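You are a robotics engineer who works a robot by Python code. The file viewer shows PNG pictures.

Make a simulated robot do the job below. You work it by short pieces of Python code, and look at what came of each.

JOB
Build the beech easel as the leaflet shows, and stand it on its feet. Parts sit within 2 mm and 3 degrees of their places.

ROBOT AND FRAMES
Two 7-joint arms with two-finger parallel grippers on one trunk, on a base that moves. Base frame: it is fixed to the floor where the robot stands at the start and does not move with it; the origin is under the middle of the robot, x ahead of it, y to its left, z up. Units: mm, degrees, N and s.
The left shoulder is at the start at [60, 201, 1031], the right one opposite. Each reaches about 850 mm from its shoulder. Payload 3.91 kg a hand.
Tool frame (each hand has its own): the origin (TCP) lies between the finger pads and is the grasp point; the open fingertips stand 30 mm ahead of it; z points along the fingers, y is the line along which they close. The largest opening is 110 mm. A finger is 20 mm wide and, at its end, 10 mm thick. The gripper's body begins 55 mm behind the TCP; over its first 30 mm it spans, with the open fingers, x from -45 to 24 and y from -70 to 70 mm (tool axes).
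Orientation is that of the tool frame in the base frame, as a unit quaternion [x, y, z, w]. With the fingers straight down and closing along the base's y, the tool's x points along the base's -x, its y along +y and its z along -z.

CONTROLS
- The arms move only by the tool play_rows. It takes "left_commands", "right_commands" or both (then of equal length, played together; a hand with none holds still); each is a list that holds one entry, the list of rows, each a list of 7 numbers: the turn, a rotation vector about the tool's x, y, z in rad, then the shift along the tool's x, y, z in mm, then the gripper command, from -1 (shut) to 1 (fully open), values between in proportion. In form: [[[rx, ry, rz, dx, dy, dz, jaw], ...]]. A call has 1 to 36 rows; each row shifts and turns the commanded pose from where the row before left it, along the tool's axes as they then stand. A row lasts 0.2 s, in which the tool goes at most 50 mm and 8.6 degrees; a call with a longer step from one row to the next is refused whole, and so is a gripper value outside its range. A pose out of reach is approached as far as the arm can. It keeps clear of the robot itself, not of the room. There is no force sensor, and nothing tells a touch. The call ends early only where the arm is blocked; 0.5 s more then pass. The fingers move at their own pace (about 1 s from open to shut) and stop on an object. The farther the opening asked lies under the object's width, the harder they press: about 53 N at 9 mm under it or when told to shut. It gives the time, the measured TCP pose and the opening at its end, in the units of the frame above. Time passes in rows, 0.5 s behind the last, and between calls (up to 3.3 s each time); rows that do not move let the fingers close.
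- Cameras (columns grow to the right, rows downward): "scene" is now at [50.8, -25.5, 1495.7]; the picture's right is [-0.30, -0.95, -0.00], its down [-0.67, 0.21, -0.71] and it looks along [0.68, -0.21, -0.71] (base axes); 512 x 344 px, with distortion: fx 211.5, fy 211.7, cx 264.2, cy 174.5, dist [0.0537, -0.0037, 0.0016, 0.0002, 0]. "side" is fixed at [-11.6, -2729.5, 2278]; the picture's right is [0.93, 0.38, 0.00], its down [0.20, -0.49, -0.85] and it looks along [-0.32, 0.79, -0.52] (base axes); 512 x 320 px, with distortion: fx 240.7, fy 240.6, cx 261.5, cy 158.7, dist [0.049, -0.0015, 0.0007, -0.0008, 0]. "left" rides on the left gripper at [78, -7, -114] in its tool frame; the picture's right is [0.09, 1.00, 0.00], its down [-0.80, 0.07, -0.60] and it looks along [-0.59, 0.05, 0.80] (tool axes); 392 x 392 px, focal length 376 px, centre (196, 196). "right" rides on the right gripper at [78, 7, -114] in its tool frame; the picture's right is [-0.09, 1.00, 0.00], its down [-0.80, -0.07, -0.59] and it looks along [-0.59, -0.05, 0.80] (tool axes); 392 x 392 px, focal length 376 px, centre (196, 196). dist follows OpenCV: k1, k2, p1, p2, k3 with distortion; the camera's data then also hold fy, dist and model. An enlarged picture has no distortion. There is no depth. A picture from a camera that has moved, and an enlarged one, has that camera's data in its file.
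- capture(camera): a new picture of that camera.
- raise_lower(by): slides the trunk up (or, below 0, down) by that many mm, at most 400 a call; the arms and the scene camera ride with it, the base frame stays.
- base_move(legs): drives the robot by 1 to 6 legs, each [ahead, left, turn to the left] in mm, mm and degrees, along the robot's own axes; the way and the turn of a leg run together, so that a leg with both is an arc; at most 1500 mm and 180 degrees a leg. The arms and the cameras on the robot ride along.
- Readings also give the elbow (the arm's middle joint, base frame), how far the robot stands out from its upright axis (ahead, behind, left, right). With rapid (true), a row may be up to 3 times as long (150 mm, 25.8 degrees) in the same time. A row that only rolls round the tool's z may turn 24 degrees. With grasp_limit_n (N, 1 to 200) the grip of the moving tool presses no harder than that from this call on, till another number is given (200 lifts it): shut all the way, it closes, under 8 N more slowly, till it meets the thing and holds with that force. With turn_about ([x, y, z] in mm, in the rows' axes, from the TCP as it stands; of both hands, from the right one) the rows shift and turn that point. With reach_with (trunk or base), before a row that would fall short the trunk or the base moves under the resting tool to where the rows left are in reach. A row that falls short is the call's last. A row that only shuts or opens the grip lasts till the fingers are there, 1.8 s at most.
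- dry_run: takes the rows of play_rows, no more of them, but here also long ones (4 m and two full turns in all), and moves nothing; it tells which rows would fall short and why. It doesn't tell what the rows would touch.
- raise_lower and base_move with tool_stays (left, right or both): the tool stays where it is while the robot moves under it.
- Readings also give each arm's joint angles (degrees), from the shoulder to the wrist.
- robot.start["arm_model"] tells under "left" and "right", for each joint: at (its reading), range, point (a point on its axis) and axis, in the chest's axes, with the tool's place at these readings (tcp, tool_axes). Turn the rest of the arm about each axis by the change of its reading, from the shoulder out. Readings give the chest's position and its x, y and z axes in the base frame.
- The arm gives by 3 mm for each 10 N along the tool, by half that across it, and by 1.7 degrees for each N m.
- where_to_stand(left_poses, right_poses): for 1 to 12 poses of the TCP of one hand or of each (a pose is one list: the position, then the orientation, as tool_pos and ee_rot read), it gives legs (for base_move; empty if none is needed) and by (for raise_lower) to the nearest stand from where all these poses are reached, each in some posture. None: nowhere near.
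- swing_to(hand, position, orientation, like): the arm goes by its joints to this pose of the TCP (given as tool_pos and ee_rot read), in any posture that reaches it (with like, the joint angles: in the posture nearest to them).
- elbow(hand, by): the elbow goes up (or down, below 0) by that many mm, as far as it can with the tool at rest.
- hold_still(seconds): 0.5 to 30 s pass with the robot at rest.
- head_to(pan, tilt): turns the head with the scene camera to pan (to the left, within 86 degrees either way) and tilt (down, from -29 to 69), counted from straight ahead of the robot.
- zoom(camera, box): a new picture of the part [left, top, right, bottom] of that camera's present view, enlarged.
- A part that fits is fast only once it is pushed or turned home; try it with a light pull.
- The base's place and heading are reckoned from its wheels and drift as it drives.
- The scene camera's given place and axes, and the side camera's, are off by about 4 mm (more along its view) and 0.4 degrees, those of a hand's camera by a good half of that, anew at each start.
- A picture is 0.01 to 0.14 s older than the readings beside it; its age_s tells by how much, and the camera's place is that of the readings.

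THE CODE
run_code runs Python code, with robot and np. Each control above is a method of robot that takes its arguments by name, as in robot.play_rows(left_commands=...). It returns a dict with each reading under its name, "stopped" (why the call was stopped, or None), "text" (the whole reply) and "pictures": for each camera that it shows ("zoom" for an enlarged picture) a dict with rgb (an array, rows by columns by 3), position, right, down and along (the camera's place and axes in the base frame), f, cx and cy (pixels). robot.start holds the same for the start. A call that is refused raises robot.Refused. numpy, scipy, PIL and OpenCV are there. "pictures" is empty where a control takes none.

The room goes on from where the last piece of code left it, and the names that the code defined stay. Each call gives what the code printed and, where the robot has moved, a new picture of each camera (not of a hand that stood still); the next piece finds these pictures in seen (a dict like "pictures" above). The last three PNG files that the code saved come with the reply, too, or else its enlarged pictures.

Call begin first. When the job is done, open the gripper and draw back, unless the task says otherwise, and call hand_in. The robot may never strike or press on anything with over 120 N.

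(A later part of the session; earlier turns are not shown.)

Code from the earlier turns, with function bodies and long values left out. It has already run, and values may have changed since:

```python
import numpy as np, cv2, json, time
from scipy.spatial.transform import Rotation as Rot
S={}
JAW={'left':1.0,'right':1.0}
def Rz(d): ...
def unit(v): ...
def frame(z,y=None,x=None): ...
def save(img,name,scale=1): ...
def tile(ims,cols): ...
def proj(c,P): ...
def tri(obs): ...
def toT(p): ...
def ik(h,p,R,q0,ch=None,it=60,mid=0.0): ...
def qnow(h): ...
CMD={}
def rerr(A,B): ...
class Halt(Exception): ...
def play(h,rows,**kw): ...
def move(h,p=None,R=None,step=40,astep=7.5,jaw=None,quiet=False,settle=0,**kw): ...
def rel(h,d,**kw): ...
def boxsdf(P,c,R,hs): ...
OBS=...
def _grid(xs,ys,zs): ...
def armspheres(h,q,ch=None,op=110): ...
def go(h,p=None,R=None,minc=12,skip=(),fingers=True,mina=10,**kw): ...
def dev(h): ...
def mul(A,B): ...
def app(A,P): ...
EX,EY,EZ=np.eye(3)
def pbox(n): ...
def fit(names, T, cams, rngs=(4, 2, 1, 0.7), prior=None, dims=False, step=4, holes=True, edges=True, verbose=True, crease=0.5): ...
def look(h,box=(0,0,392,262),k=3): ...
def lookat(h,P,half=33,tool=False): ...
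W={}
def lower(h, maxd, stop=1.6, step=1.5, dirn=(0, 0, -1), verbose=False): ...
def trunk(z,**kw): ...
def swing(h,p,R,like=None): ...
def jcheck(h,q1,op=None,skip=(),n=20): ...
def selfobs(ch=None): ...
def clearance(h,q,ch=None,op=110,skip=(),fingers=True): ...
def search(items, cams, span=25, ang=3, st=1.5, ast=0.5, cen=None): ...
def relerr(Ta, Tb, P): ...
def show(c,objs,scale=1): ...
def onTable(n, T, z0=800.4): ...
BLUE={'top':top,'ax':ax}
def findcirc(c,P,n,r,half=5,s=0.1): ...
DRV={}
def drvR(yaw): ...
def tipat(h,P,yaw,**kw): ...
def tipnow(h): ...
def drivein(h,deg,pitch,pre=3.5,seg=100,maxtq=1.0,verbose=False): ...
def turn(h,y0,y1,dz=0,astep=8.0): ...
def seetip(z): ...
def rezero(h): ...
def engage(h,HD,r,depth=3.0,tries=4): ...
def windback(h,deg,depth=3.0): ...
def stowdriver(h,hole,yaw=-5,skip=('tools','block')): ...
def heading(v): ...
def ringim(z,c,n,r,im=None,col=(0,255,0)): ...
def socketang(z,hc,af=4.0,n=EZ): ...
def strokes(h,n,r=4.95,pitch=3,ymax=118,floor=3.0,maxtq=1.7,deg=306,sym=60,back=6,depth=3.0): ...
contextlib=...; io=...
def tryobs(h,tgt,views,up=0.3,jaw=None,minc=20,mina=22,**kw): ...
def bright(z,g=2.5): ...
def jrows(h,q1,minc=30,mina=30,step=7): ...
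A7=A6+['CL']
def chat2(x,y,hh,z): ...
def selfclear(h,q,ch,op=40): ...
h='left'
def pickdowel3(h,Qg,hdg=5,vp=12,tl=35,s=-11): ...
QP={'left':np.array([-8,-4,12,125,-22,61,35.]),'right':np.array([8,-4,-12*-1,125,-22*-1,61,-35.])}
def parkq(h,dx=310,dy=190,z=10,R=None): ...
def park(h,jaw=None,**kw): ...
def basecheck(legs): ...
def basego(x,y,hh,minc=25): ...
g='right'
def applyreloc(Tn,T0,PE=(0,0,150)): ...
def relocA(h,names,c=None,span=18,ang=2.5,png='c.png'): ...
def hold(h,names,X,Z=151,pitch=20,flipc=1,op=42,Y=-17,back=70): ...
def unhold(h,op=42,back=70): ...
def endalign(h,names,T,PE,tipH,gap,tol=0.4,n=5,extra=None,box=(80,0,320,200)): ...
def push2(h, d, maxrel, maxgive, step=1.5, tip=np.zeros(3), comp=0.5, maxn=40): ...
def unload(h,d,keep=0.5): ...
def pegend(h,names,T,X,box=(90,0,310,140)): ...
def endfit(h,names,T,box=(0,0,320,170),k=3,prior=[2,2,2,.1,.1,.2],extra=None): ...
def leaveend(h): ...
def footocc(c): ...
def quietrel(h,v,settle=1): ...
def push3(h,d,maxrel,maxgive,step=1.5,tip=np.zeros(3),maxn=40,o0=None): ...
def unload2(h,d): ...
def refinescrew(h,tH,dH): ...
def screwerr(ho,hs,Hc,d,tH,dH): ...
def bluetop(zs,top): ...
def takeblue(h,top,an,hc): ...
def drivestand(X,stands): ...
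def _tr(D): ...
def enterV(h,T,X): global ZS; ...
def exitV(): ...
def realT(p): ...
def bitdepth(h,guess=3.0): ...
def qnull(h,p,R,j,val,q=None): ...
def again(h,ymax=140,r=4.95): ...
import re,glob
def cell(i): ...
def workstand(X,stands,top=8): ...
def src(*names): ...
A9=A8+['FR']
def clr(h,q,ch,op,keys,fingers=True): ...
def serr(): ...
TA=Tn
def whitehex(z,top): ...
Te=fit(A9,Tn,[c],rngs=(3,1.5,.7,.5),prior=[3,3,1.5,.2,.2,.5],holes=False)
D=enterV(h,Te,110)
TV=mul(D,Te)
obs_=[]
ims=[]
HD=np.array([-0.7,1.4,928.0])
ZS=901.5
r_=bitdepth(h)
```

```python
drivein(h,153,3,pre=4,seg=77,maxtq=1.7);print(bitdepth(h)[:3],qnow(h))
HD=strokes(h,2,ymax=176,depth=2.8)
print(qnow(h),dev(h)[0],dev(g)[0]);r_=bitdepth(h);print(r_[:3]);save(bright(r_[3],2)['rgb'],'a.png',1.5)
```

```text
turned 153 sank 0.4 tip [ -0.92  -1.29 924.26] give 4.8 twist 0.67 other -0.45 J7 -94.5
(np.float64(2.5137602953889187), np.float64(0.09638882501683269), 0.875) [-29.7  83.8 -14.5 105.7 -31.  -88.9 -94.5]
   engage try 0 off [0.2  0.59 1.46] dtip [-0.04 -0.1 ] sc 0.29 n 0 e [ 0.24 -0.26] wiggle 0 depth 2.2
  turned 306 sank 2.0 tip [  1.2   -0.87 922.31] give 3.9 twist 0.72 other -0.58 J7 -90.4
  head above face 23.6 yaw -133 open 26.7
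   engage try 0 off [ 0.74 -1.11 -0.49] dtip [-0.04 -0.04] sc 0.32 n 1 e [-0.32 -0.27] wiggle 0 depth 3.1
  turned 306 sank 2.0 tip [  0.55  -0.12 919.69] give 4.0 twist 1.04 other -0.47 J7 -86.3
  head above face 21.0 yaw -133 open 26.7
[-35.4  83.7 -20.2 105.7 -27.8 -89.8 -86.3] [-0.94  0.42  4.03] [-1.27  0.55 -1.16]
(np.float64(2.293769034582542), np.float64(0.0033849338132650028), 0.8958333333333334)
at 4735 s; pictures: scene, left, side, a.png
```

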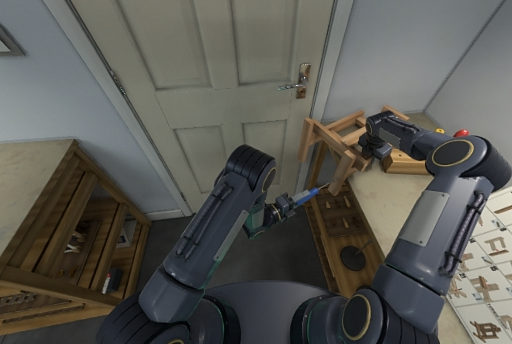

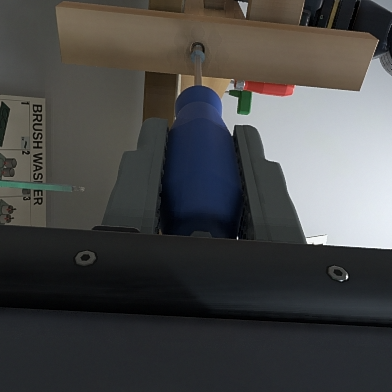

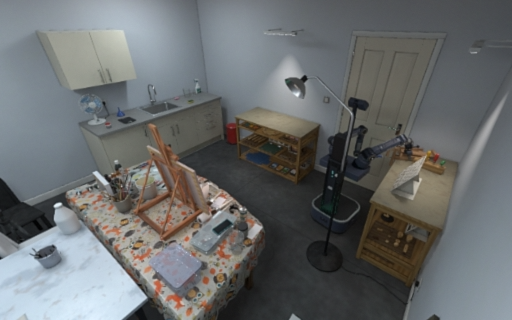

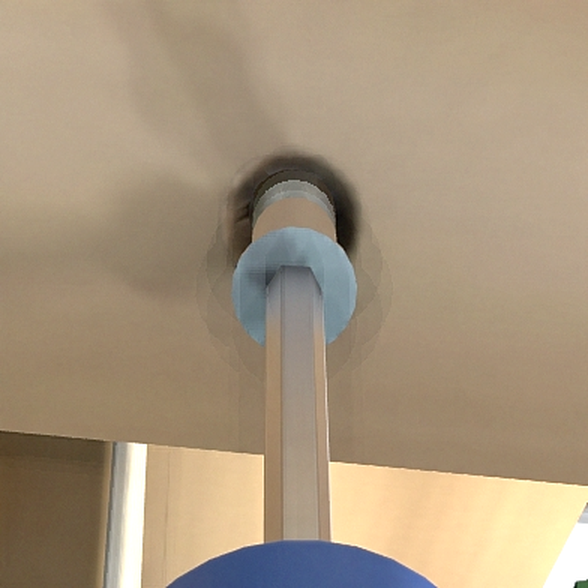

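```python
HD=strokes(h,4,ymax=176,depth=2.8)
print(qnow(h),realT(toT(S['left_elbow'])).round(),dev(h)[0],dev(g)[0]);r_=bitdepth(h);print(r_[:3]);save(bright(r_[3],2)['rgb'],'a.png',1.5)
```

```text
engage try 0 off [-0.49 -0.41  0.23] dtip [ 0.14 -0.04] sc 0.37 n 1 e [-0.43 -0.03] wiggle 0 depth 2.1
  turned 306 sank 3.3 tip [  0.27   0.69 917.13] give 3.2 twist 0.97 other -0.54 J7 -83.1
  head above face 18.4 yaw -132 open 26.7
   engage try 0 off [-0.07  1.8   0.75] dtip [ 0.08 -0.04] sc 0.37 n 3 e [-0.39  0.1 ] wiggle 1 depth 2.2
  turned 306 sank 2.5 tip [  1.68  -0.17 915.19] give 3.6 twist 1.36 other -0.55 J7 -79.7
  head above face 16.5 yaw -131 open 26.7
   engage try 0 off [-0.46 -1.97 -1.66] dtip [-0.1   0.02] sc 0.36 n 3 e [-0.06  0.51] wiggle 0 depth 3.3
  turned 306 sank 1.5 tip [  1.4   -0.39 913.1 ] give 4.5 twist 1.50 other -0.54 J7 -75.6
  head above face 14.4 yaw -129 open 26.7
   engage try 0 off [ 0.18 -0.77  1.85] dtip [-0.04  0.02] sc 0.36 n 3 e [ 0.21 -0.6 ] wiggle 0 depth 2.5
  turned 306 sank 2.1 tip [  0.64  -0.2  911.1 ] give 3.9 twist 1.44 other -0.53 J7 -113.9
  head above face 12.4 yaw -188 open 26.7
[ -57.8   98.   -42.2  103.9   -5.4  -96.6 -113.9] [ 199.  -88. 1081.] [-0.35  1.93  3.87] [-1.3   0.27 -0.12]
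(np.float64(2.266130326389156), np.float64(0.013952408438046075), 0.8958333333333334)
at 4797 s; pictures: scene, left, side, a.png
```

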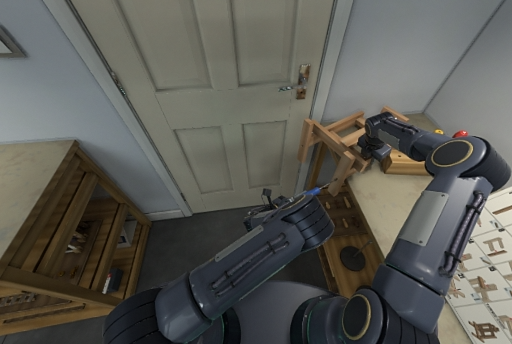

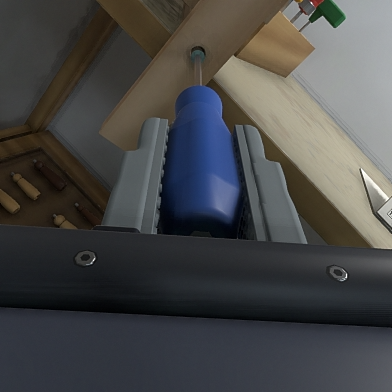

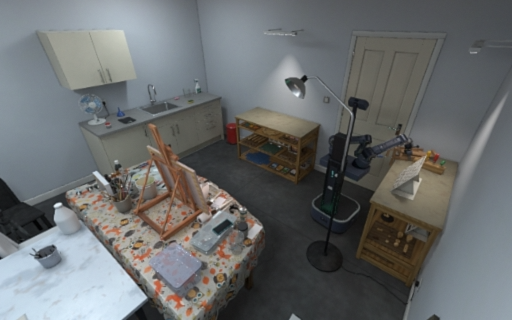

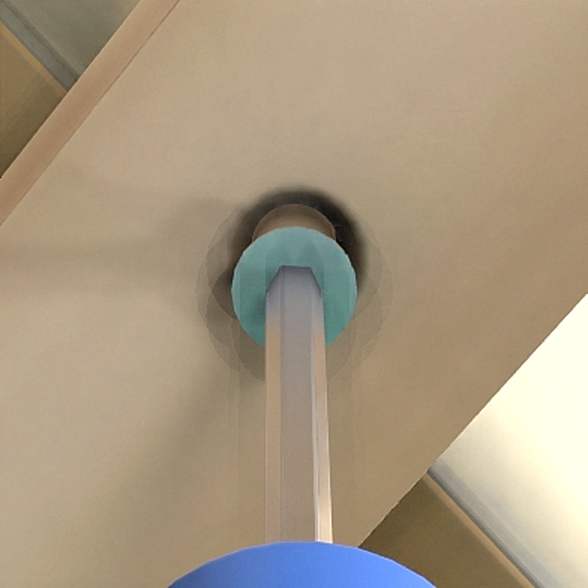

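```python
HD=windback(h,186,2.8);print(DRV['yaw'],qnow(h))
def fixelbow(j3=30):
    rel(h,[0,0,12],quiet=True);p,R=CMD[h];q=qnull(h,p,R,2,j3);print('to',q.round(1),jcheck(h,q)[:2])
    if abs(qnow(h)[2]-j3)>6 and jcheck(h,q)[0][0]>8:
        with contextlib.redirect_stdout(io.StringIO()): swing(h,p,R,q)
    move(h,p-[0,0,12],R,quiet=True,step=6,settle=1);print(qnow(h))
fixelbow(32)
turn(h,DRV['yaw'],DRV['yaw']+180,astep=23);DRV['yaw']+=180;print(DRV['yaw'],qnow(h))
HD=engage(h,HD,4.95,2.8,tries=3)
drivein(h,306,3,seg=153,maxtq=1.7);print(tipnow(h)[2]+2.8-ZS,DRV['yaw'],qnow(h))
HD=strokes(h,1,ymax=186,depth=2.8)
print(qnow(h),dev(h)[0],dev(g)[0]);r_=bitdepth(h);print(r_[:3]);save(bright(r_[3],2)['rgb'],'a.png',1.5)
```

```text
-0.2963547415584742 [-11.5  80.7   3.3 106.1 -42.9 -75.7  23.4]
to [ 19.7  89.8  32.  107.9 -55.4 -50.4  -1.7] ((3.9121050659282304, 'screw:held'), 155.01220107553712)
[-12.   80.9   2.8 106.2 -42.5 -76.3  23.4]
179.70364525844153 [ 32.6 102.5  46.6 106.  -55.2 -33.2 161.3]
   engage try 0 off [-0.    1.58  0.15] dtip [0.08 0.02] sc 0.35 n 1 e [ 0.39 -0.07] wiggle 0 depth 3.4
  turned 306 sank 2.3 tip [  0.41   1.36 908.1 ] give 3.7 twist 1.64 other -0.52 J7 -74.4
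9.398207660418393 -126.29635474155847 [-40.3  85.5 -24.1 104.  -23.5 -89.9 -74.4]
   engage try 0 off [-0.21  0.03  0.35] dtip [0.02 0.02] sc 0.37 n 3 e [-0.93  0.01] wiggle 0 depth 3.2
  turned 306 sank 2.6 tip [  0.7    0.52 905.19] give 3.5 twist 1.62 other -0.49 J7 -73.8
  head above face 6.5 yaw -125 open 26.7
[-39.8  85.7 -23.  103.5 -23.2 -89.4 -73.8] [-0.21 -0.38  3.51] [-1.32  0.34 -0.61]
(np.float64(2.0349863988768506), np.float64(0.009612567451042), 0.8958333333333334)
at 4829 s; pictures: scene, left, side, a.png
```

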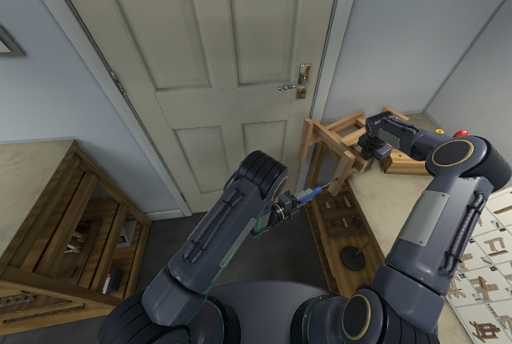

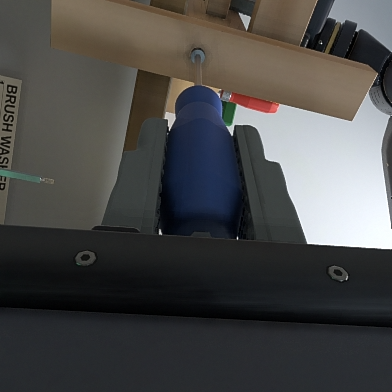

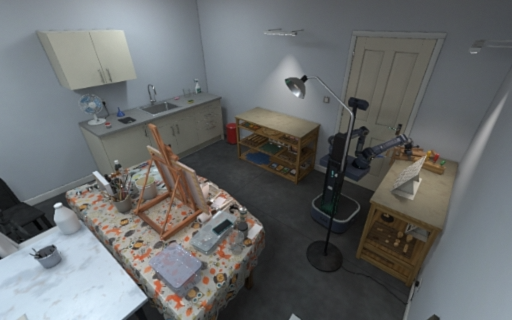

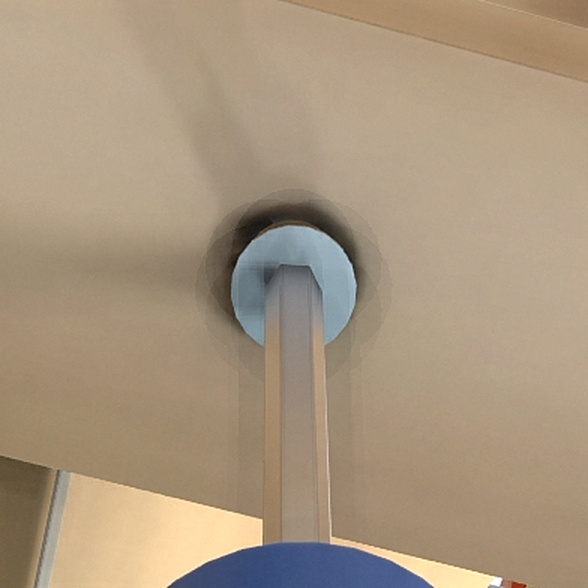

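```python
HD=strokes(h,1,ymax=186,depth=2.8,floor=2.0)
def finish2(h,deg=306,pitch=3,seg=15,lim=3.2,pre=3.5):
    y=DRV['yaw'];rel(h,[0,0,dev(h)[0][2]-pre],quiet=True);done=0;o0=S[h+'_opening'];out=[]
    while done<deg-1e-6:
        s=min(seg,deg-done);turn(h,y,y-s,dz=-pitch*s/360+min(0,dev(h)[0][2]-pre)*0.7,astep=5);y-=s;done+=s;DRV['yaw']=y
        e,a=dev(h);out.append('%d: z%.1f tw%.2f j%.1f'%(done,tipnow(h)[2],a[2],S[h+'_opening']))
        if a[2]>lim or S[h+'_opening']>o0+0.35: print(' | '.join(out));print('TIGHT');return True
    print(' | '.join(out));return False
HD=again(h,ymax=188);print(HD,qnow(h),DRV['yaw'])
t=finish2(h)
z=lookat(h,tipnow(h)+[0,0,3],25);save(bright(z,2)['rgb'],'a.png')
```

```text
engage try 0 off [-0.66  0.02  1.12] dtip [ 0.08 -0.04] sc 0.35 n 1 e [ 0.31 -0.26] wiggle 0 depth 2.6
  turned 306 sank 2.7 tip [  1.33  -0.4  902.56] give 3.4 twist 1.89 other -0.49 J7 -69.8
  head above face 3.9 yaw -123 open 26.7
left cmd [   2.88   -1.03 1058.57] err [-1.53 -0.4   4.72] ang [-0.05 -0.03  0.24] open 26.7
   engage try 0 off [1.86 0.47 1.41] dtip [0.02 0.02] sc 0.36 n 3 e [ 0.36 -0.42] wiggle 1 depth 4.2
[  1.76  -0.29 905.56] [ 30.9 105.1  50.5 103.  -51.3 -30.1 161.8] 184.85929831950685
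15: z901.7 tw1.97 j26.7 | 30: z901.1 tw2.21 j26.7 | 45: z901.3 tw2.35 j26.7 | 60: z901.0 tw2.22 j26.7 | 75: z900.8 tw2.23 j26.7 | 90: z901.4 tw2.25 j26.7 | 105: z900.6 tw1.86 j26.7 | 120: z900.9 tw2.13 j26.7 | 135: z900.8 tw2.06 j26.7 | 150: z900.4 tw2.32 j26.7 | 165: z900.7 tw2.05 j26.7 | 180: z901.3 tw2.06 j26.7 | 195: z901.0 tw2.23 j26.7 | 210: z901.1 tw2.15 j26.7 | 225: z900.3 tw2.00 j26.7 | 240: z900.4 tw2.13 j26.7 | 255: z900.0 tw2.51 j26.7 | 270: z900.1 tw2.12 j26.7 | 285: z900.1 tw2.38 j26.7 | 300: z898.8 tw2.49 j26.7 | 306: z899.0 tw3.18 j26.8
at 4877 s; pictures: scene, left, side, a.png
```

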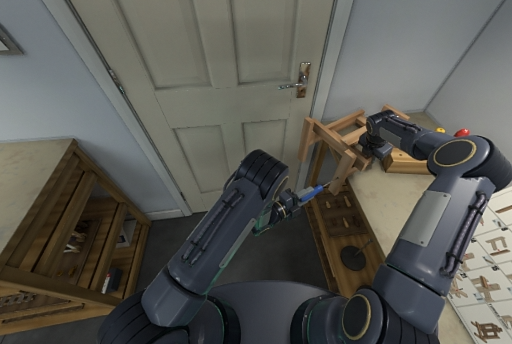

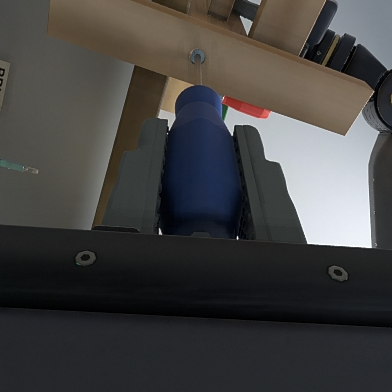

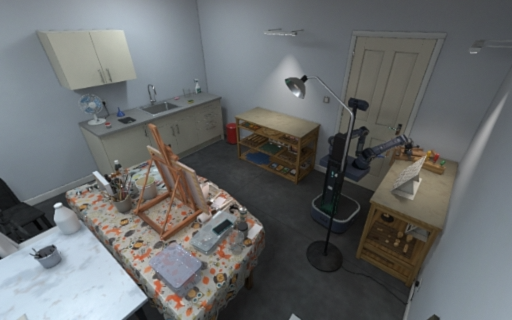

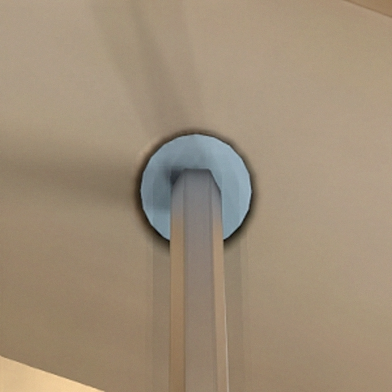

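```python
t=finish2(h,deg=36,seg=3,lim=3.55)
print(dev(h),S['left_opening'])
```

```text
left cmd [   2.88   -1.03 1053.1 ] err [-2.14 -0.32  3.57] ang [0.29 0.16 3.18] open 26.7
3: z898.8 tw3.26 j26.8 | 6: z899.1 tw3.53 j26.6 | 9: z899.0 tw3.42 j26.6 | 12: z898.6 tw3.55 j27.3
TIGHT
(array([-1.58, -0.77,  3.34]), array([0.15, 0.2 , 3.55])) 27.3
at 4880 s; pictures: scene, left, side
```

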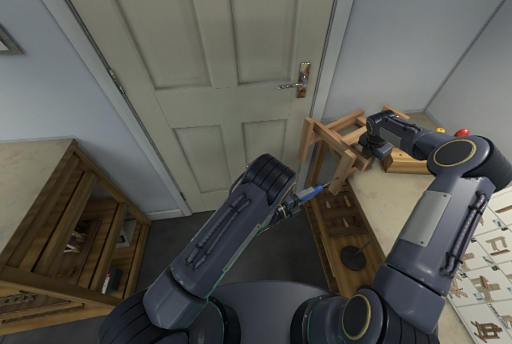

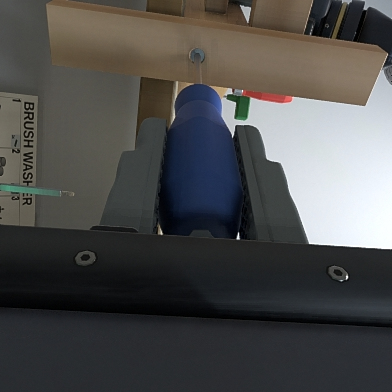

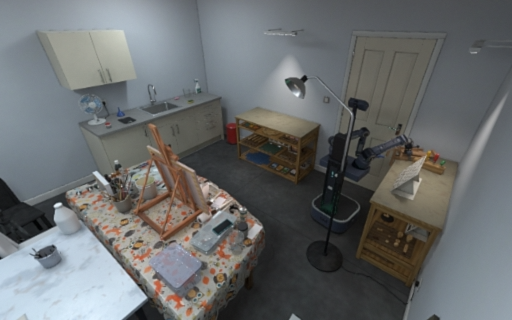

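```python
y=DRV['yaw']
for i in range(8):
    a=dev(h)[1][2]
    if a<0.7:break
    turn(h,y,y+2.5,astep=3);y+=2.5;DRV['yaw']=y
print(dev(h),S['left_opening'])
HD=tipnow(h)+[0,0,3]
rel(h,[0,0,dev(h)[0][2]+18],step=4,quiet=True,settle=2);rezero(h)
z=lookat(h,HD,30);tp,sc=seetip(z);print(tp,sc,DRV['tip'])
if sc>0.2: DRV.update(tip=tp,ax=unit(tp))
save(bright(z,1.8)['rgb'],'a.png',1.5)
```

```text
(array([-1.51, -0.19,  3.76]), array([0.13, 0.26, 0.18])) 27.4
[ -0.52  -0.28 157.6 ] 0.28255947183566293 [  0.24   0.06 157.6 ]
at 4883 s; pictures: scene, left, side, a.png
```

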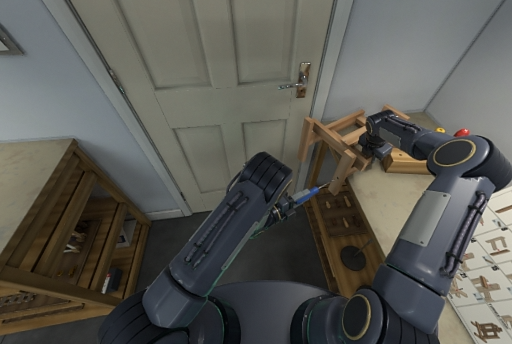

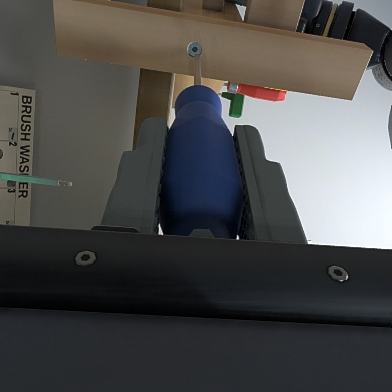

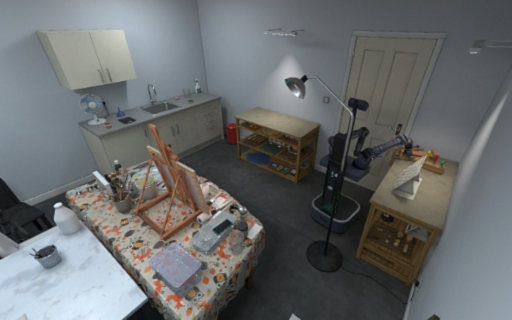

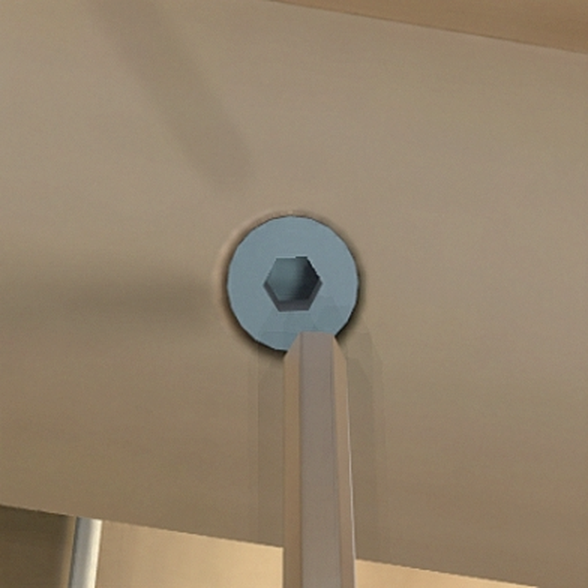

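```python
print(S['left_opening'])
rel(h,[0,0,30],step=10,quiet=True)
turn(h,DRV['yaw'],0,astep=20);DRV['yaw']=0;print(qnow(h))
exitV();OBS.pop('screw',None)
open('/workdir/notes.txt','a').write('t=4885 step 21 done\n')
unhold(g);go(g,CMD[g][0]+[-20,-20,120],quiet=True);park(g)
d=TA[1][:,2];go(h,CMD[h][0]-d*20,quiet=True,minc=10)
p_,R_,ql=parkq(h,z=100);jrows(h,ql,minc=25,mina=30);park(h,z=100);print(qnow(h))
trunk(1115);basego(125,0,0)
c=tryobs(h,[680,190,850],[(0,54,480),(10,54,480),(0,54,520)],up=0.25)
def drvocc(c): return [(c['tool'],np.array([-17,-17,-35.]),np.array([17,17,80.])),(c['tool'],np.array([-4,-4,80.]),np.array([4,4,158.]))]
c=look(h,k=2);c['occ']+=drvocc(c)
with contextlib.redirect_stdout(io.StringIO()): D=search([(A9,TA),('BLK',W['BLK'])],[c],span=18,ang=2.5)
Tn=fit(A9,mul(D,TA),[c],rngs=(2,1,.7),prior=[3,3,.3,.05,.05,1],holes=False);Tb=fit('BLK',mul(D,W['BLK']),[c],rngs=(2,1,.8),prior=[3,3,.3,.05,.05,.3],crease=1)
save(show(c,[(A9,Tn),('BLK',Tb)]),'a.png');print(relerr(Tn,TA,[0,0,150]),relerr(Tb,W['BLK'],pbox('BLK').mean(0)))
```

```text
27.2
[ -8.5  79.5   2.8 110.3 -45.3 -77.6  21.9]
right opening 41.7
jrows (58.033693688284565, 'a_FR:held') 155
[ 13.7 -15.   32.8 111.6 -14.3  77.8  19.5] [-207. -301. 1342.]
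[ 13.6 -15.1  32.8 111.2 -14.2  78.4  19.4]
chest [6.0, -333.9, 1114.8] None
basego [(14.30009176511048, 'platform-a_FR'), (68.64934419226165, 'base')]
base [131.06   7.39  -0.16]
view 0 54 480 [ 16.3   0.2  37.2 114.7 -26.9  61.7  30.8]
fit ['UL', 'LR', 'TR', 'UR', 'MA', 'LE', 'CL', 'FL', 'FR'] d [ 0.58  0.45 -0.26  0.03 -0.02 -0.07] sd [0.15 0.09 0.14 0.04 0.04 0.02] n 498 med 0.12 inl 0.77 
fit ['BLK'] d [-0.37  0.59 -0.    0.   -0.    0.  ] sd [0.41 0.63 0.3  0.05 0.05 0.29] n 26 med 0.14 inl 0.85 
(array([17.46, -9.37, -0.31]), array([ 0.03, -0.02, -1.57])) (array([ 12.48, -15.39,  -0.  ]), array([ 0. , -0. , -1.5]))
at 4912 s; pictures: scene, right, left, side, a.png
```

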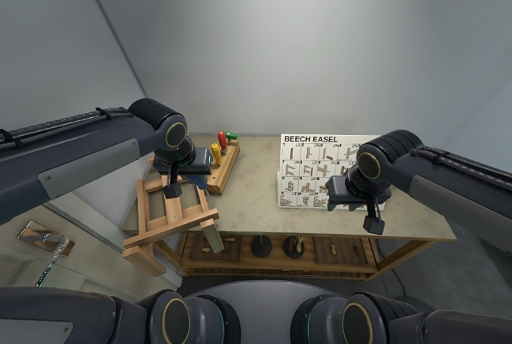

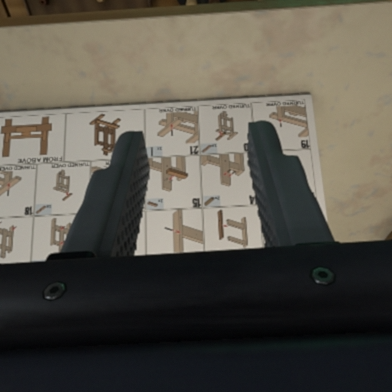

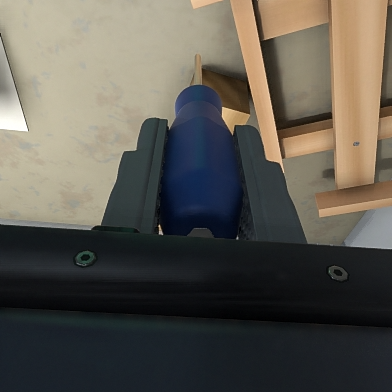

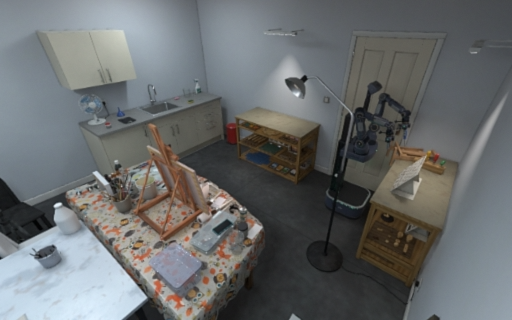

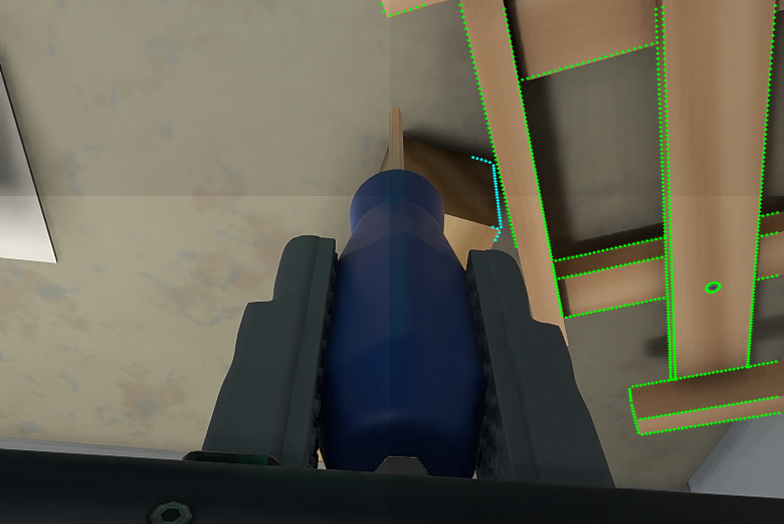

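```python
applyreloc(Tn,TA)
R=drvR(-5);go(h,BLUE['hole']+[0,0,55]-R@DRV['tip'],R,quiet=True,step=25,skip=('tools','block'),minc=10)
stowdriver(h,BLUE['hole'],-5)
z=lookat(h,[689,229,930],90);save(z['rgb'],'a.png',1.3)
```

```text
reloc: turn 1.57 shift [-17.46   9.37   0.  ] base [123.22   4.59   1.4 ]
block hole [691.71 228.95 871.  ] 0.875 [ -0.47   3.15 -12.91]
(array([-0.29,  0.61,  0.72]), array([-0.01, -0.23,  0.03]))
bottom 3.0 1.5021145712432826 [690.75 229.67 816.14]
left opening 51.7
at 4923 s; pictures: scene, left, side, a.png
```

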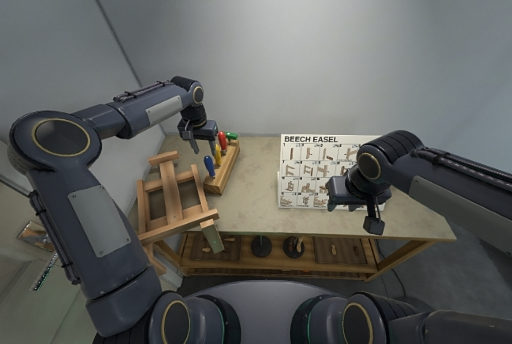

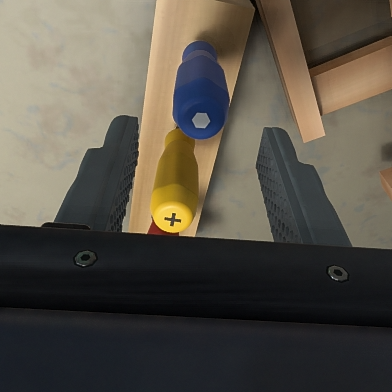

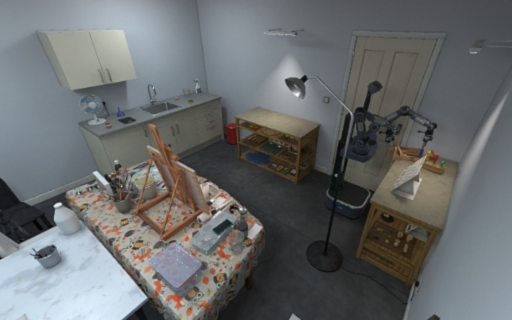

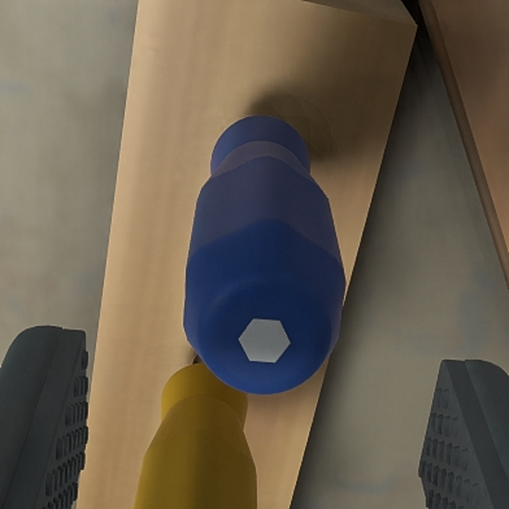

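```python
open('/workdir/notes.txt','a').write('t=4923 driver stowed; only stand-up left\n')
go(h,CMD[h][0]+[-60,0,30],quiet=True,skip=('tools','block'),minc=10);park(h,jaw=74)
V=0;C=0
for n in A9:
    lo,hi=pbox(n);v=np.prod(hi-lo);V+=v;C=C+v*(lo+hi)/2;print(n,lo,hi)
print('vol',V/1e6,'COM',C/V,'mass',V*0.7e-6)
lo,hi=pbox('BLK');print([app(W['BLK'],[x,y,hi[2]]).round() for x in (lo[0],hi[0]) for y in (lo[1],hi[1])])
for k in ('tools','tee','leftwall','back','handle','leafleg'):print(k,OBS[k][0].round(),round(heading(OBS[k][1][:,0])),OBS[k][2])
def boxpts(lo,hi,s=20):
    g_=[np.linspace(a,b,max(2,int(np.ceil((b-a)/s))+1)) for a,b in zip(lo,hi)];P=_grid(*g_);on=((np.abs(P-lo)<1e-6)|(np.abs(P-hi)<1e-6)).sum(1)>=2;return P[on]
EP=np.vstack([boxpts(*pbox(n),s=12) for n in A9]);print(len(EP))
def standT(x,y,a): return (np.array([x,y,820.4]),Rz(a-90))
res=[]
feet=np.array([[sx*130,sy*118,-20] for sx in(-1,1) for sy in(-1,1)],float)
for a in range(-40,91,10):
    best=(-99,)
    for x in range(610,920,15):
        for y in list(range(370,440,5))+list(range(40,130,10)):
            T=standT(x,y,a);F=app(T,feet);edge=min(F[:,0].min()-491,1029-F[:,0].max(),552-F[:,1].max()+8)
            if edge<8: continue
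            P=app(T,EP);cl=min((float(boxsdf(P,*OBS[k]).min()),k) for k in ('block','tools','tee','leftwall','back','leaf','leafleg'))
            if min(cl[0],edge)>best[0]:best=(min(cl[0],edge),x,y,cl[1],edge)
    print(a,best)
```

```text
UL [-120.  -28.    0.] [-100.   28.  340.]
LR [-100.  -10.   80.] [100.  10. 140.]
TR [-100.  -10.  290.] [100.  10. 330.]
UR [100. -28.   0.] [120.  28. 340.]
MA [-26. -28.  80.] [ 26. -10. 460.]
LE [-150.  -73.   40.] [150. -28.  60.]
CL [-60. -60. 400.] [ 60. -28. 420.]
FL [-130. -118.  -20.] [-90. 118.   0.]
FR [  90. -118.  -20.] [130. 118.   0.]
vol 2.24168 COM [  0.   -10.6  152.88] mass 1.569176
[array([649., 201., 871.]), array([663., 270., 871.]), array([918., 147., 871.]), array([931., 216., 871.])]
tools [758. 213. 900.] -11 [88. 22. 98.]
tee [891. 186. 925.] -12 [15. 50. 18.]
leftwall [   0.  660. 1000.] 0 [3000.  100. 2000.]
back [1137.   -0. 1000.] 0 [ 100. 3000. 2000.]
handle [ 290.  530. 1020.] 0 [90. 45. 40.]
leafleg [ 720. -252.  870.] 0 [ 52. 150.  75.]
988
-40 (-20.168575992117812, 685, 375, 'block', np.float64(9.565284451521165))
-30 (-16.15702425101548, 850, 380, 'block', np.float64(8.416697508022935))
-20 (6.319659913911778, 865, 385, 'block', np.float64(8.653652114925876))
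-10 (8.819862021174842, 880, 390, 'block', np.float64(10.21842204785844))
0 (9.999999999999062, 895, 400, 'leftwall', np.float64(16.0))
10 (4.014891012685254, 880, 400, 'block', np.float64(10.218422047858553))
20 (-12.002291942245321, 655, 385, 'block', np.float64(8.653652114925876))
30 (-20.136875584003718, 670, 375, 'block', np.float64(11.809002353436199))
40 (-20.13045004747284, 685, 120, 'block', np.float64(20.044366452710506))
50 (-16.62349477967496, 685, 120, 'block', np.float64(18.565284451521165))
60 (-5.7432377794147556, 685, 110, 'block', np.float64(22.416697508022935))
70 (np.float64(16.481582385403044), 670, 70, 'leafleg', np.float64(16.481582385403044))
80 (30.579016419307237, 835, 390, 'block', np.float64(31.21842204785844))
90 (39.626213931776704, 715, 400, 'block', np.float64(42.0))
at 4925 s; pictures: scene, left, side
```

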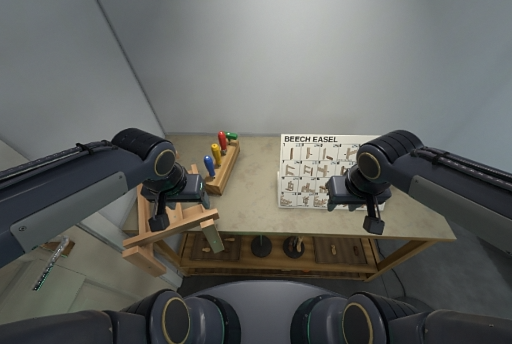

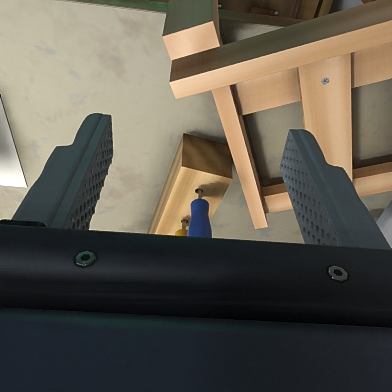

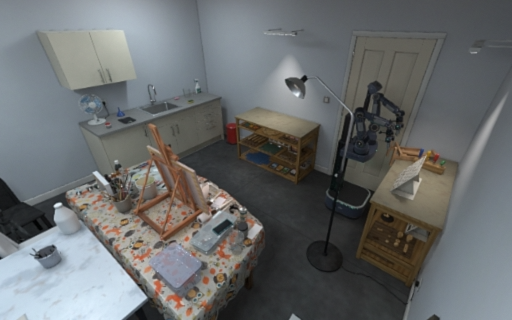

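```python
OBS['tools']=(np.array([759.,214,900]),OBS['tools'][1],OBS['tools'][2]);print(app((OBS['tools'][0],OBS['tools'][1]),[-88,0,0]),OBS['block'])
for a in (-15,-10,-5,0,5,10):
    out=[]
    for x in range(615,670,5):
        for y in range(190,270,5):
            T=standT(x,y,a);F=app(T,feet);edge=F[:,0].min()-491
            P=app(T,EP);cl=min((float(boxsdf(P,*OBS[k]).min()),k) for k in ('block','tools','leaf'))
            out.append((min(cl[0],edge),x,y,cl,edge))
    print(a,max(out))
```

```text
[672.62 230.79 900.  ] (array([790.22, 208.64, 836.14]), array([[ 0.98,  0.2 ,  0.  ],
       [-0.2 ,  0.98, -0.  ],
       [-0.  ,  0.  ,  1.  ]]), array([137.,  35.,  36.]))
-15 (14.350726908621727, 655, 265, (14.350726908621727, 'tools'), np.float64(16.37427663456225))
-10 (17.868741678251958, 650, 265, (17.868741678251958, 'tools'), np.float64(20.218422047858496))
-5 (np.float64(20.118779067978494), 640, 260, (20.615703252567897, 'block'), np.float64(20.118779067978494))
0 (24.027212735269885, 635, 245, (24.027212735269885, 'tools'), np.float64(26.0))
5 (19.138525268929936, 640, 205, (19.138525268929936, 'tools'), np.float64(20.118779067978494))
10 (np.float64(15.218422047858553), 645, 195, (16.042832325561374, 'tools'), np.float64(15.218422047858553))
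at 4925 s; pictures: none, as the robot has not moved
```

```python
edgepts=boxpts
last=None
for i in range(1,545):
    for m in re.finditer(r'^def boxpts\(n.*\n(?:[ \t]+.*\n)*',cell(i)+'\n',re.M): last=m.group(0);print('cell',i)
print(last);exec(last);print(boxpts('FL').shape)
EP=np.vstack([edgepts(*pbox(n),s=15) for n in A9])
GE=(np.array([0,-25,158.]),frame([0,1,0],x=[0,0,-1]))
def Tcarry(pG,yaw,pitch):
    # easel pose whose grasp point is pG; pitch 0 = on its back, 90 = upright
    R=Rz(yaw)@Rot.from_rotvec([0,-np.radians(pitch),0]).as_matrix()@np.array([[0,0,1],[-1,0,0],[0,-1,0.]])
    return (np.array(pG,float)-R@GE[0],R)
print(Tcarry(app(TA,GE[0]),heading(TA[1][:,2]),0)[0],TA[0],rerr(Tcarry([0,0,0],heading(TA[1][:,2]),0)[1],TA[1]),rerr(Tcarry([0,0,0],0,90)[1],standT(0,0,0)[1]))
ROOM=[k for k in OBS if not k.startswith('a_')]
def carrycheck(way,q,ch=None,qo=None,verbose=True):
    out=[];qo=qnow(g) if qo is None else qo;sk=[k for k in OBS if k.startswith('a_')]+['held']
    for a,b in zip(way[:-1],way[1:]):
        n=int(max(1,np.ceil(np.linalg.norm(np.array(b[0])-a[0])/25),np.ceil(max(abs(b[1]-a[1]),abs(b[2]-a[2]))/8)));w=(1e9,'');wa=(1e9,'');wo=1e9;we=0
        for i in range(1,n+1):
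            t=i/n;T=Tcarry(np.array(a[0])*(1-t)+np.array(b[0])*t,a[1]*(1-t)+b[1]*t,a[2]*(1-t)+b[2]*t);p,R=mul(T,GE);q,e=ik(h,p,R,q,ch,it=20);we=max(we,e);P=app(T,EP)
            for k in ROOM: w=min(w,(float(boxsdf(P,*OBS[k]).min()),k))
            for k,o in selfobs(ch).items(): w=min(w,(float(boxsdf(P,*o).min()),k))
            f,Ps,r=armspheres(h,q,ch,52);wo=min(wo,(np.linalg.norm(P[:,None]-Ps[None,-16:],axis=2)-r[None,-16:]).min())
            f,Ps,r=armspheres(g,qo,ch,42);w=min(w,(float((np.linalg.norm(P[:,None]-Ps[None],axis=2)-r[None]).min()),'otherarm'))
            wa=min(wa,clearance(h,q,ch,52,sk),(selfclear(h,q,ch,52),'self'))
        out.append((we,w,wo,wa,q))
        if verbose: print(np.round(b[0]),b[1:],'ik %.1f'%we,'easel %.0f %s'%w,'ownarm %.0f'%wo,'arm %.0f %s'%wa,q.round())
    return out
G0=app(TA,GE[0]);y0=heading(TA[1][:,2]);GF=app(standT(634,228,0),GE[0]);print(G0,y0,GF)
way=[(G0,y0,0),(G0+[0,0,12],y0,0),(G0+[-30,-13,30],y0,0),(G0+[-60,-26,150],y0,0),([480,290,1070],10,10),([470,260,1085],0,50),([490,240,1060],0,90),([540,228,1010],0,90),(GF+[0,0,25],0,90),(GF,0,90)]
for b in ((20,20,0,1115),(-20,0,0,1115),(0,0,10,1150)):
    ch=chat2(*b);print(b);q0,e=ik(h,*mul(TA,GE),QP[h],ch);print(q0.round(),e);carrycheck(way,q0,ch,QP[g])
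```

```text
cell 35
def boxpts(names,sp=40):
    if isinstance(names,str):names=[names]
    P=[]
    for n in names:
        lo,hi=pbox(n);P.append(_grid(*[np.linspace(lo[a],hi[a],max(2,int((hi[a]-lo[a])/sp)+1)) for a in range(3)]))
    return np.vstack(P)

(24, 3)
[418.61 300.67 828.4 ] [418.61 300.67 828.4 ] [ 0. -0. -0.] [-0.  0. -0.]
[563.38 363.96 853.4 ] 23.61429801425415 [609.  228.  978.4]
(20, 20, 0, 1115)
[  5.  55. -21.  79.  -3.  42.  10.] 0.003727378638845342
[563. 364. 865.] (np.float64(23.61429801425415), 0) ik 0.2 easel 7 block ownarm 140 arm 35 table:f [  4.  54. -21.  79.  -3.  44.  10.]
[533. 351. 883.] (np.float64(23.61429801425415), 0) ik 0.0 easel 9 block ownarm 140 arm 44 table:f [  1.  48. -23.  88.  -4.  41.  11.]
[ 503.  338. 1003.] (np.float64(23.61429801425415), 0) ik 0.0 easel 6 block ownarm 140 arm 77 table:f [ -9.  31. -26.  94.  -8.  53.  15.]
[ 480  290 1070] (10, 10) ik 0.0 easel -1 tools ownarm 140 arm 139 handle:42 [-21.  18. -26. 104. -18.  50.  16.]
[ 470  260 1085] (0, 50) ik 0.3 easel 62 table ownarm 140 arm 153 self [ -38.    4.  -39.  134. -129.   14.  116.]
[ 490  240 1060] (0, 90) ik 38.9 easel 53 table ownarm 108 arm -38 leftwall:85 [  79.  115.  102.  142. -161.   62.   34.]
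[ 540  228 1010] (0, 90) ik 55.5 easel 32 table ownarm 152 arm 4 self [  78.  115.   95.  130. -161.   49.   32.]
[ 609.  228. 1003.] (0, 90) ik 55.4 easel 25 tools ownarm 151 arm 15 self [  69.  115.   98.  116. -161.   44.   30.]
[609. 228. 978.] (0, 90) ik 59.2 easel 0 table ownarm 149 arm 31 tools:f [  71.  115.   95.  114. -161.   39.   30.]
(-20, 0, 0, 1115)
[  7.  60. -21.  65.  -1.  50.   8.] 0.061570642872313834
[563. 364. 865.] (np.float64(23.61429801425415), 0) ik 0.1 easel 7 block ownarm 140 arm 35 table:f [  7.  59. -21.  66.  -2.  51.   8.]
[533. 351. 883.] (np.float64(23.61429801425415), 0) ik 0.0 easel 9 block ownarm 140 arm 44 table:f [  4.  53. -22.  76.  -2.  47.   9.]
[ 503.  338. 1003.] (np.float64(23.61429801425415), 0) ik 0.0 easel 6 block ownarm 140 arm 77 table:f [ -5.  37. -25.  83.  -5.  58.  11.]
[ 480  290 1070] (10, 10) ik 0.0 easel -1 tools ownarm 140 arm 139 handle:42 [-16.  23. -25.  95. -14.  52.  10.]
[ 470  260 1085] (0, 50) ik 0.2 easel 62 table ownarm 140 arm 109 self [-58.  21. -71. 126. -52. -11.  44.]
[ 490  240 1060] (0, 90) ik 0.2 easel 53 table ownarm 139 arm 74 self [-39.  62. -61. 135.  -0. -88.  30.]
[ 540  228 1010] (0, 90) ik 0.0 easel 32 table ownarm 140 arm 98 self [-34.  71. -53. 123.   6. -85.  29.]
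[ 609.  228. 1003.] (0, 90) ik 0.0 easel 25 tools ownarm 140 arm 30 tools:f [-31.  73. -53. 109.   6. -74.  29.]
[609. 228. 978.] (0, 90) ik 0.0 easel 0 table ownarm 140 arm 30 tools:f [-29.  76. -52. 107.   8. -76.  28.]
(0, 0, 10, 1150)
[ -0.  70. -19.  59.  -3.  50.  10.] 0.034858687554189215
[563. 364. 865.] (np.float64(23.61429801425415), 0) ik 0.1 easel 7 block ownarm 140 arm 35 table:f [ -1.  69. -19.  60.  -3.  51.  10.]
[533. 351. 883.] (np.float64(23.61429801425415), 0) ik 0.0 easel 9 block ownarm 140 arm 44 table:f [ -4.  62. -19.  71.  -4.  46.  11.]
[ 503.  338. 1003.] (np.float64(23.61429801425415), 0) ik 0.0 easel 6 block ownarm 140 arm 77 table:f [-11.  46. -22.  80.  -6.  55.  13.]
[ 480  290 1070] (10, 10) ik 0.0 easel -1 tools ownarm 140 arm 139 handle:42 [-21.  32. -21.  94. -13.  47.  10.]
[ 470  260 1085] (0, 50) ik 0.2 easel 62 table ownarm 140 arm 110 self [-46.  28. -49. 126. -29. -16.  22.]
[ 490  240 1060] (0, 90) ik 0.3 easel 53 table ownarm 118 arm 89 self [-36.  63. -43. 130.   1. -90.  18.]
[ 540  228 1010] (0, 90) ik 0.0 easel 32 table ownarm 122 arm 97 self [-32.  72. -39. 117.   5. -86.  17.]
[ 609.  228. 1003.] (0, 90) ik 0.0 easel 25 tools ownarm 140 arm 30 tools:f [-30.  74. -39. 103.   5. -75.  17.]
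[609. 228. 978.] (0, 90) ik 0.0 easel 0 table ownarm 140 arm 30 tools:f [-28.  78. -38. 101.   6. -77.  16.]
at 4925 s; pictures: none, as the robot has not moved
```

```python
way=[(G0,y0,0),(G0+[0,0,12],y0,0),(G0+[-22,-4,35],y0,0),(G0+[-40,-8,160],y0,0),([510,352,1075],21,15),([505,335,1090],14,40),([505,290,1085],6,65),([520,245,1050],0,90),([550,228,1012],0,90),(GF+[0,0,28],0,90),(GF,0,90)]
for b in ((-10,-30,8,1115),(-10,0,0,1115),(-10,0,0,1080)):
    ch=chat2(*b);print(b);q0,e=ik(h,*mul(TA,GE),QP[h],ch);print(q0.round(),e);carrycheck(way,q0,ch,QP[g])
```

```text
(-10, -30, 8, 1115)
[  4.  66. -19.  57.  -3.  55.   7.] 0.01814925651907513
[563. 364. 865.] (np.float64(23.61429801425415), 0) ik 0.1 easel 7 block ownarm 140 arm 35 table:f [  3.  65. -19.  57.  -4.  56.   7.]
[541. 360. 888.] (np.float64(23.61429801425415), 0) ik 0.0 easel 9 block ownarm 140 arm 47 table:f [  1.  59. -19.  65.  -4.  54.   7.]
[ 523.  356. 1013.] (np.float64(23.61429801425415), 0) ik 0.0 easel 12 block ownarm 135 arm 79 table:f [ -5.  45. -21.  68.  -6.  66.   8.]
[ 510  352 1075] (21, 15) ik 0.0 easel 23 leftwall ownarm 140 arm 131 handle:42 [-12.  31. -23.  83. -12.  51.  10.]
[ 505  335 1090] (14, 40) ik 0.1 easel 25 handle ownarm 140 arm 136 handle:42 [-21.  21. -31. 105. -25.  15.  17.]
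[ 505  290 1085] (6, 65) ik 0.1 easel 34 handle ownarm 140 arm 118 self [-40.  31. -55. 122. -24. -33.  20.]
[ 520  245 1050] (0, 90) ik 0.0 easel 33 block ownarm 140 arm 118 self [-29.  55. -45. 124.  -8. -82.  17.]
[ 550  228 1012] (0, 90) ik 0.0 easel 34 table ownarm 140 arm 89 tools:f [-27.  63. -41. 117.  -3. -81.  16.]
[ 609.  228. 1006.] (0, 90) ik 0.0 easel 25 tools ownarm 140 arm 30 tools:f [-26.  66. -40. 104.  -2. -72.  16.]
[609. 228. 978.] (0, 90) ik 0.0 easel 0 table ownarm 140 arm 30 tools:f [-24.  70. -39. 103.  -1. -75.  16.]
(-10, 0, 0, 1115)
[  7.  59. -21.  68.  -2.  48.   7.] 0.034647362232444856
[563. 364. 865.] (np.float64(23.61429801425415), 0) ik 0.1 easel 7 block ownarm 140 arm 35 table:f [  6.  58. -21.  69.  -2.  49.   8.]
[541. 360. 888.] (np.float64(23.61429801425415), 0) ik 0.0 easel 9 block ownarm 140 arm 47 table:f [  4.  52. -22.  76.  -3.  48.   8.]
[ 523.  356. 1013.] (np.float64(23.61429801425415), 0) ik 0.0 easel 12 block ownarm 140 arm 79 table:f [ -3.  38. -24.  78.  -5.  61.   9.]
[ 510  352 1075] (21, 15) ik 0.0 easel 23 leftwall ownarm 140 arm 131 handle:42 [-12.  24. -28.  91. -13.  48.  14.]
[ 505  335 1090] (14, 40) ik 0.3 easel 25 handle ownarm 140 arm 136 handle:42 [-27.  15. -41. 112. -36.  14.  30.]
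[ 505  290 1085] (6, 65) ik 0.2 easel 34 handle ownarm 140 arm 81 self [-53.  41. -78. 129. -30. -41.  39.]
[ 520  245 1050] (0, 90) ik 0.0 easel 33 block ownarm 140 arm 87 self [-37.  65. -60. 130.   0. -86.  31.]
[ 550  228 1012] (0, 90) ik 0.0 easel 34 table ownarm 140 arm 89 tools:f [-35.  71. -54. 123.   7. -84.  30.]
[ 609.  228. 1006.] (0, 90) ik 0.0 easel 25 tools ownarm 140 arm 30 tools:f [-32.  73. -54. 111.   6. -75.  30.]
[609. 228. 978.] (0, 90) ik 0.0 easel 0 table ownarm 140 arm 30 tools:f [-30.  77. -52. 109.   9. -78.  29.]
(-10, 0, 0, 1080)
[  6.  55. -20.  69.  -4.  52.   9.] 0.012026356074059517
[563. 364. 865.] (np.float64(23.61429801425415), 0) ik 0.1 easel 7 block ownarm 140 arm 35 table:f [  6.  54. -20.  69.  -4.  53.   9.]
[541. 360. 888.] (np.float64(23.61429801425415), 0) ik 0.0 easel 9 block ownarm 140 arm 47 table:f [  4.  48. -21.  76.  -5.  52.   9.]
[ 523.  356. 1013.] (np.float64(23.61429801425415), 0) ik 0.0 easel 12 block ownarm 133 arm 79 table:f [ -3.  35. -23.  76.  -7.  66.  11.]
[ 510  352 1075] (21, 15) ik 0.0 easel 23 leftwall ownarm 140 arm 131 handle:42 [-12.  21. -26.  88. -15.  54.  15.]
[ 505  335 1090] (14, 40) ik 0.2 easel 25 handle ownarm 140 arm 136 handle:42 [-23.  10. -32. 109. -39.  23.  31.]
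[ 505  290 1085] (6, 65) ik 0.2 easel 34 handle ownarm 140 arm 142 handle:42 [   9.    9.    3.  127. -161.   26.  144.]
[ 520  245 1050] (0, 90) ik 25.9 easel 33 block ownarm 117 arm -11 leftwall:85 [  70.  115.  109.  131. -161.   60.   31.]
[ 550  228 1012] (0, 90) ik 40.1 easel 34 table ownarm 152 arm 22 self [  70.  115.  103.  124. -161.   52.   30.]
[ 609.  228. 1006.] (0, 90) ik 40.1 easel 25 tools ownarm 151 arm 31 self [  62.  115.  106.  112. -161.   46.   28.]
[609. 228. 978.] (0, 90) ik 44.8 easel 0 table ownarm 151 arm 32 tools:f [  65.  115.  102.  110. -161.   41.   28.]
at 4925 s; pictures: none, as the robot has not moved
```

```python
park(g,dx=280,dy=300,jaw=42)
basego(-10,-30,8)
c=tryobs(h,[600,300,850],[(15,55,430),(5,55,430)],jaw=100)
c=look(h,k=2)
with contextlib.redirect_stdout(io.StringIO()): D=search([(A9,TA),('BLK',W['BLK'])],[c],span=18,ang=2.5)
Tn=fit(A9,mul(D,TA),[c],rngs=(2,1,.7),prior=[3,3,.3,.05,.05,1],holes=False);Tb=fit('BLK',mul(D,W['BLK']),[c],rngs=(2,1,.8),prior=[3,3,.3,.05,.05,1],crease=1)
save(show(c,[(A9,Tn),('BLK',Tb)]),'a.png');Dr=applyreloc(Tb,W['BLK'],pbox('BLK').mean(0));Tn=onTable(A7,mul(Dr,Tn));print(relerr(Tn,TA,[0,0,150]))
```

```text
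basego [(92.07853490712512, 'platform-a_FL'), (67.89118793027944, 'base')]
base [-10.15 -26.09   8.6 ]
view 15 55 430 [ 14.4  23.3  30.7  94.1 -41.7  61.1  36.2]
fit ['UL', 'LR', 'TR', 'UR', 'MA', 'LE', 'CL', 'FL', 'FR'] d [ 0.42  0.8  -0.85 -0.06 -0.02  0.04] sd [0.08 0.05 0.09 0.03 0.02 0.02] n 686 med 0.18 inl 0.71 
fit ['BLK'] d [-1.08  1.22 -0.32  0.03 -0.04  0.29] sd [0.24 0.11 0.27 0.05 0.05 0.07] n 124 med 0.19 inl 0.73 
reloc: turn -0.29 shift [ 1.08 -1.22  0.  ] base [-10.36 -23.25   8.31]
(array([2.29, 0.75, 0.  ]), array([-0.  , -0.  , -0.25]))
at 4932 s; pictures: scene, right, left, side, a.png
```

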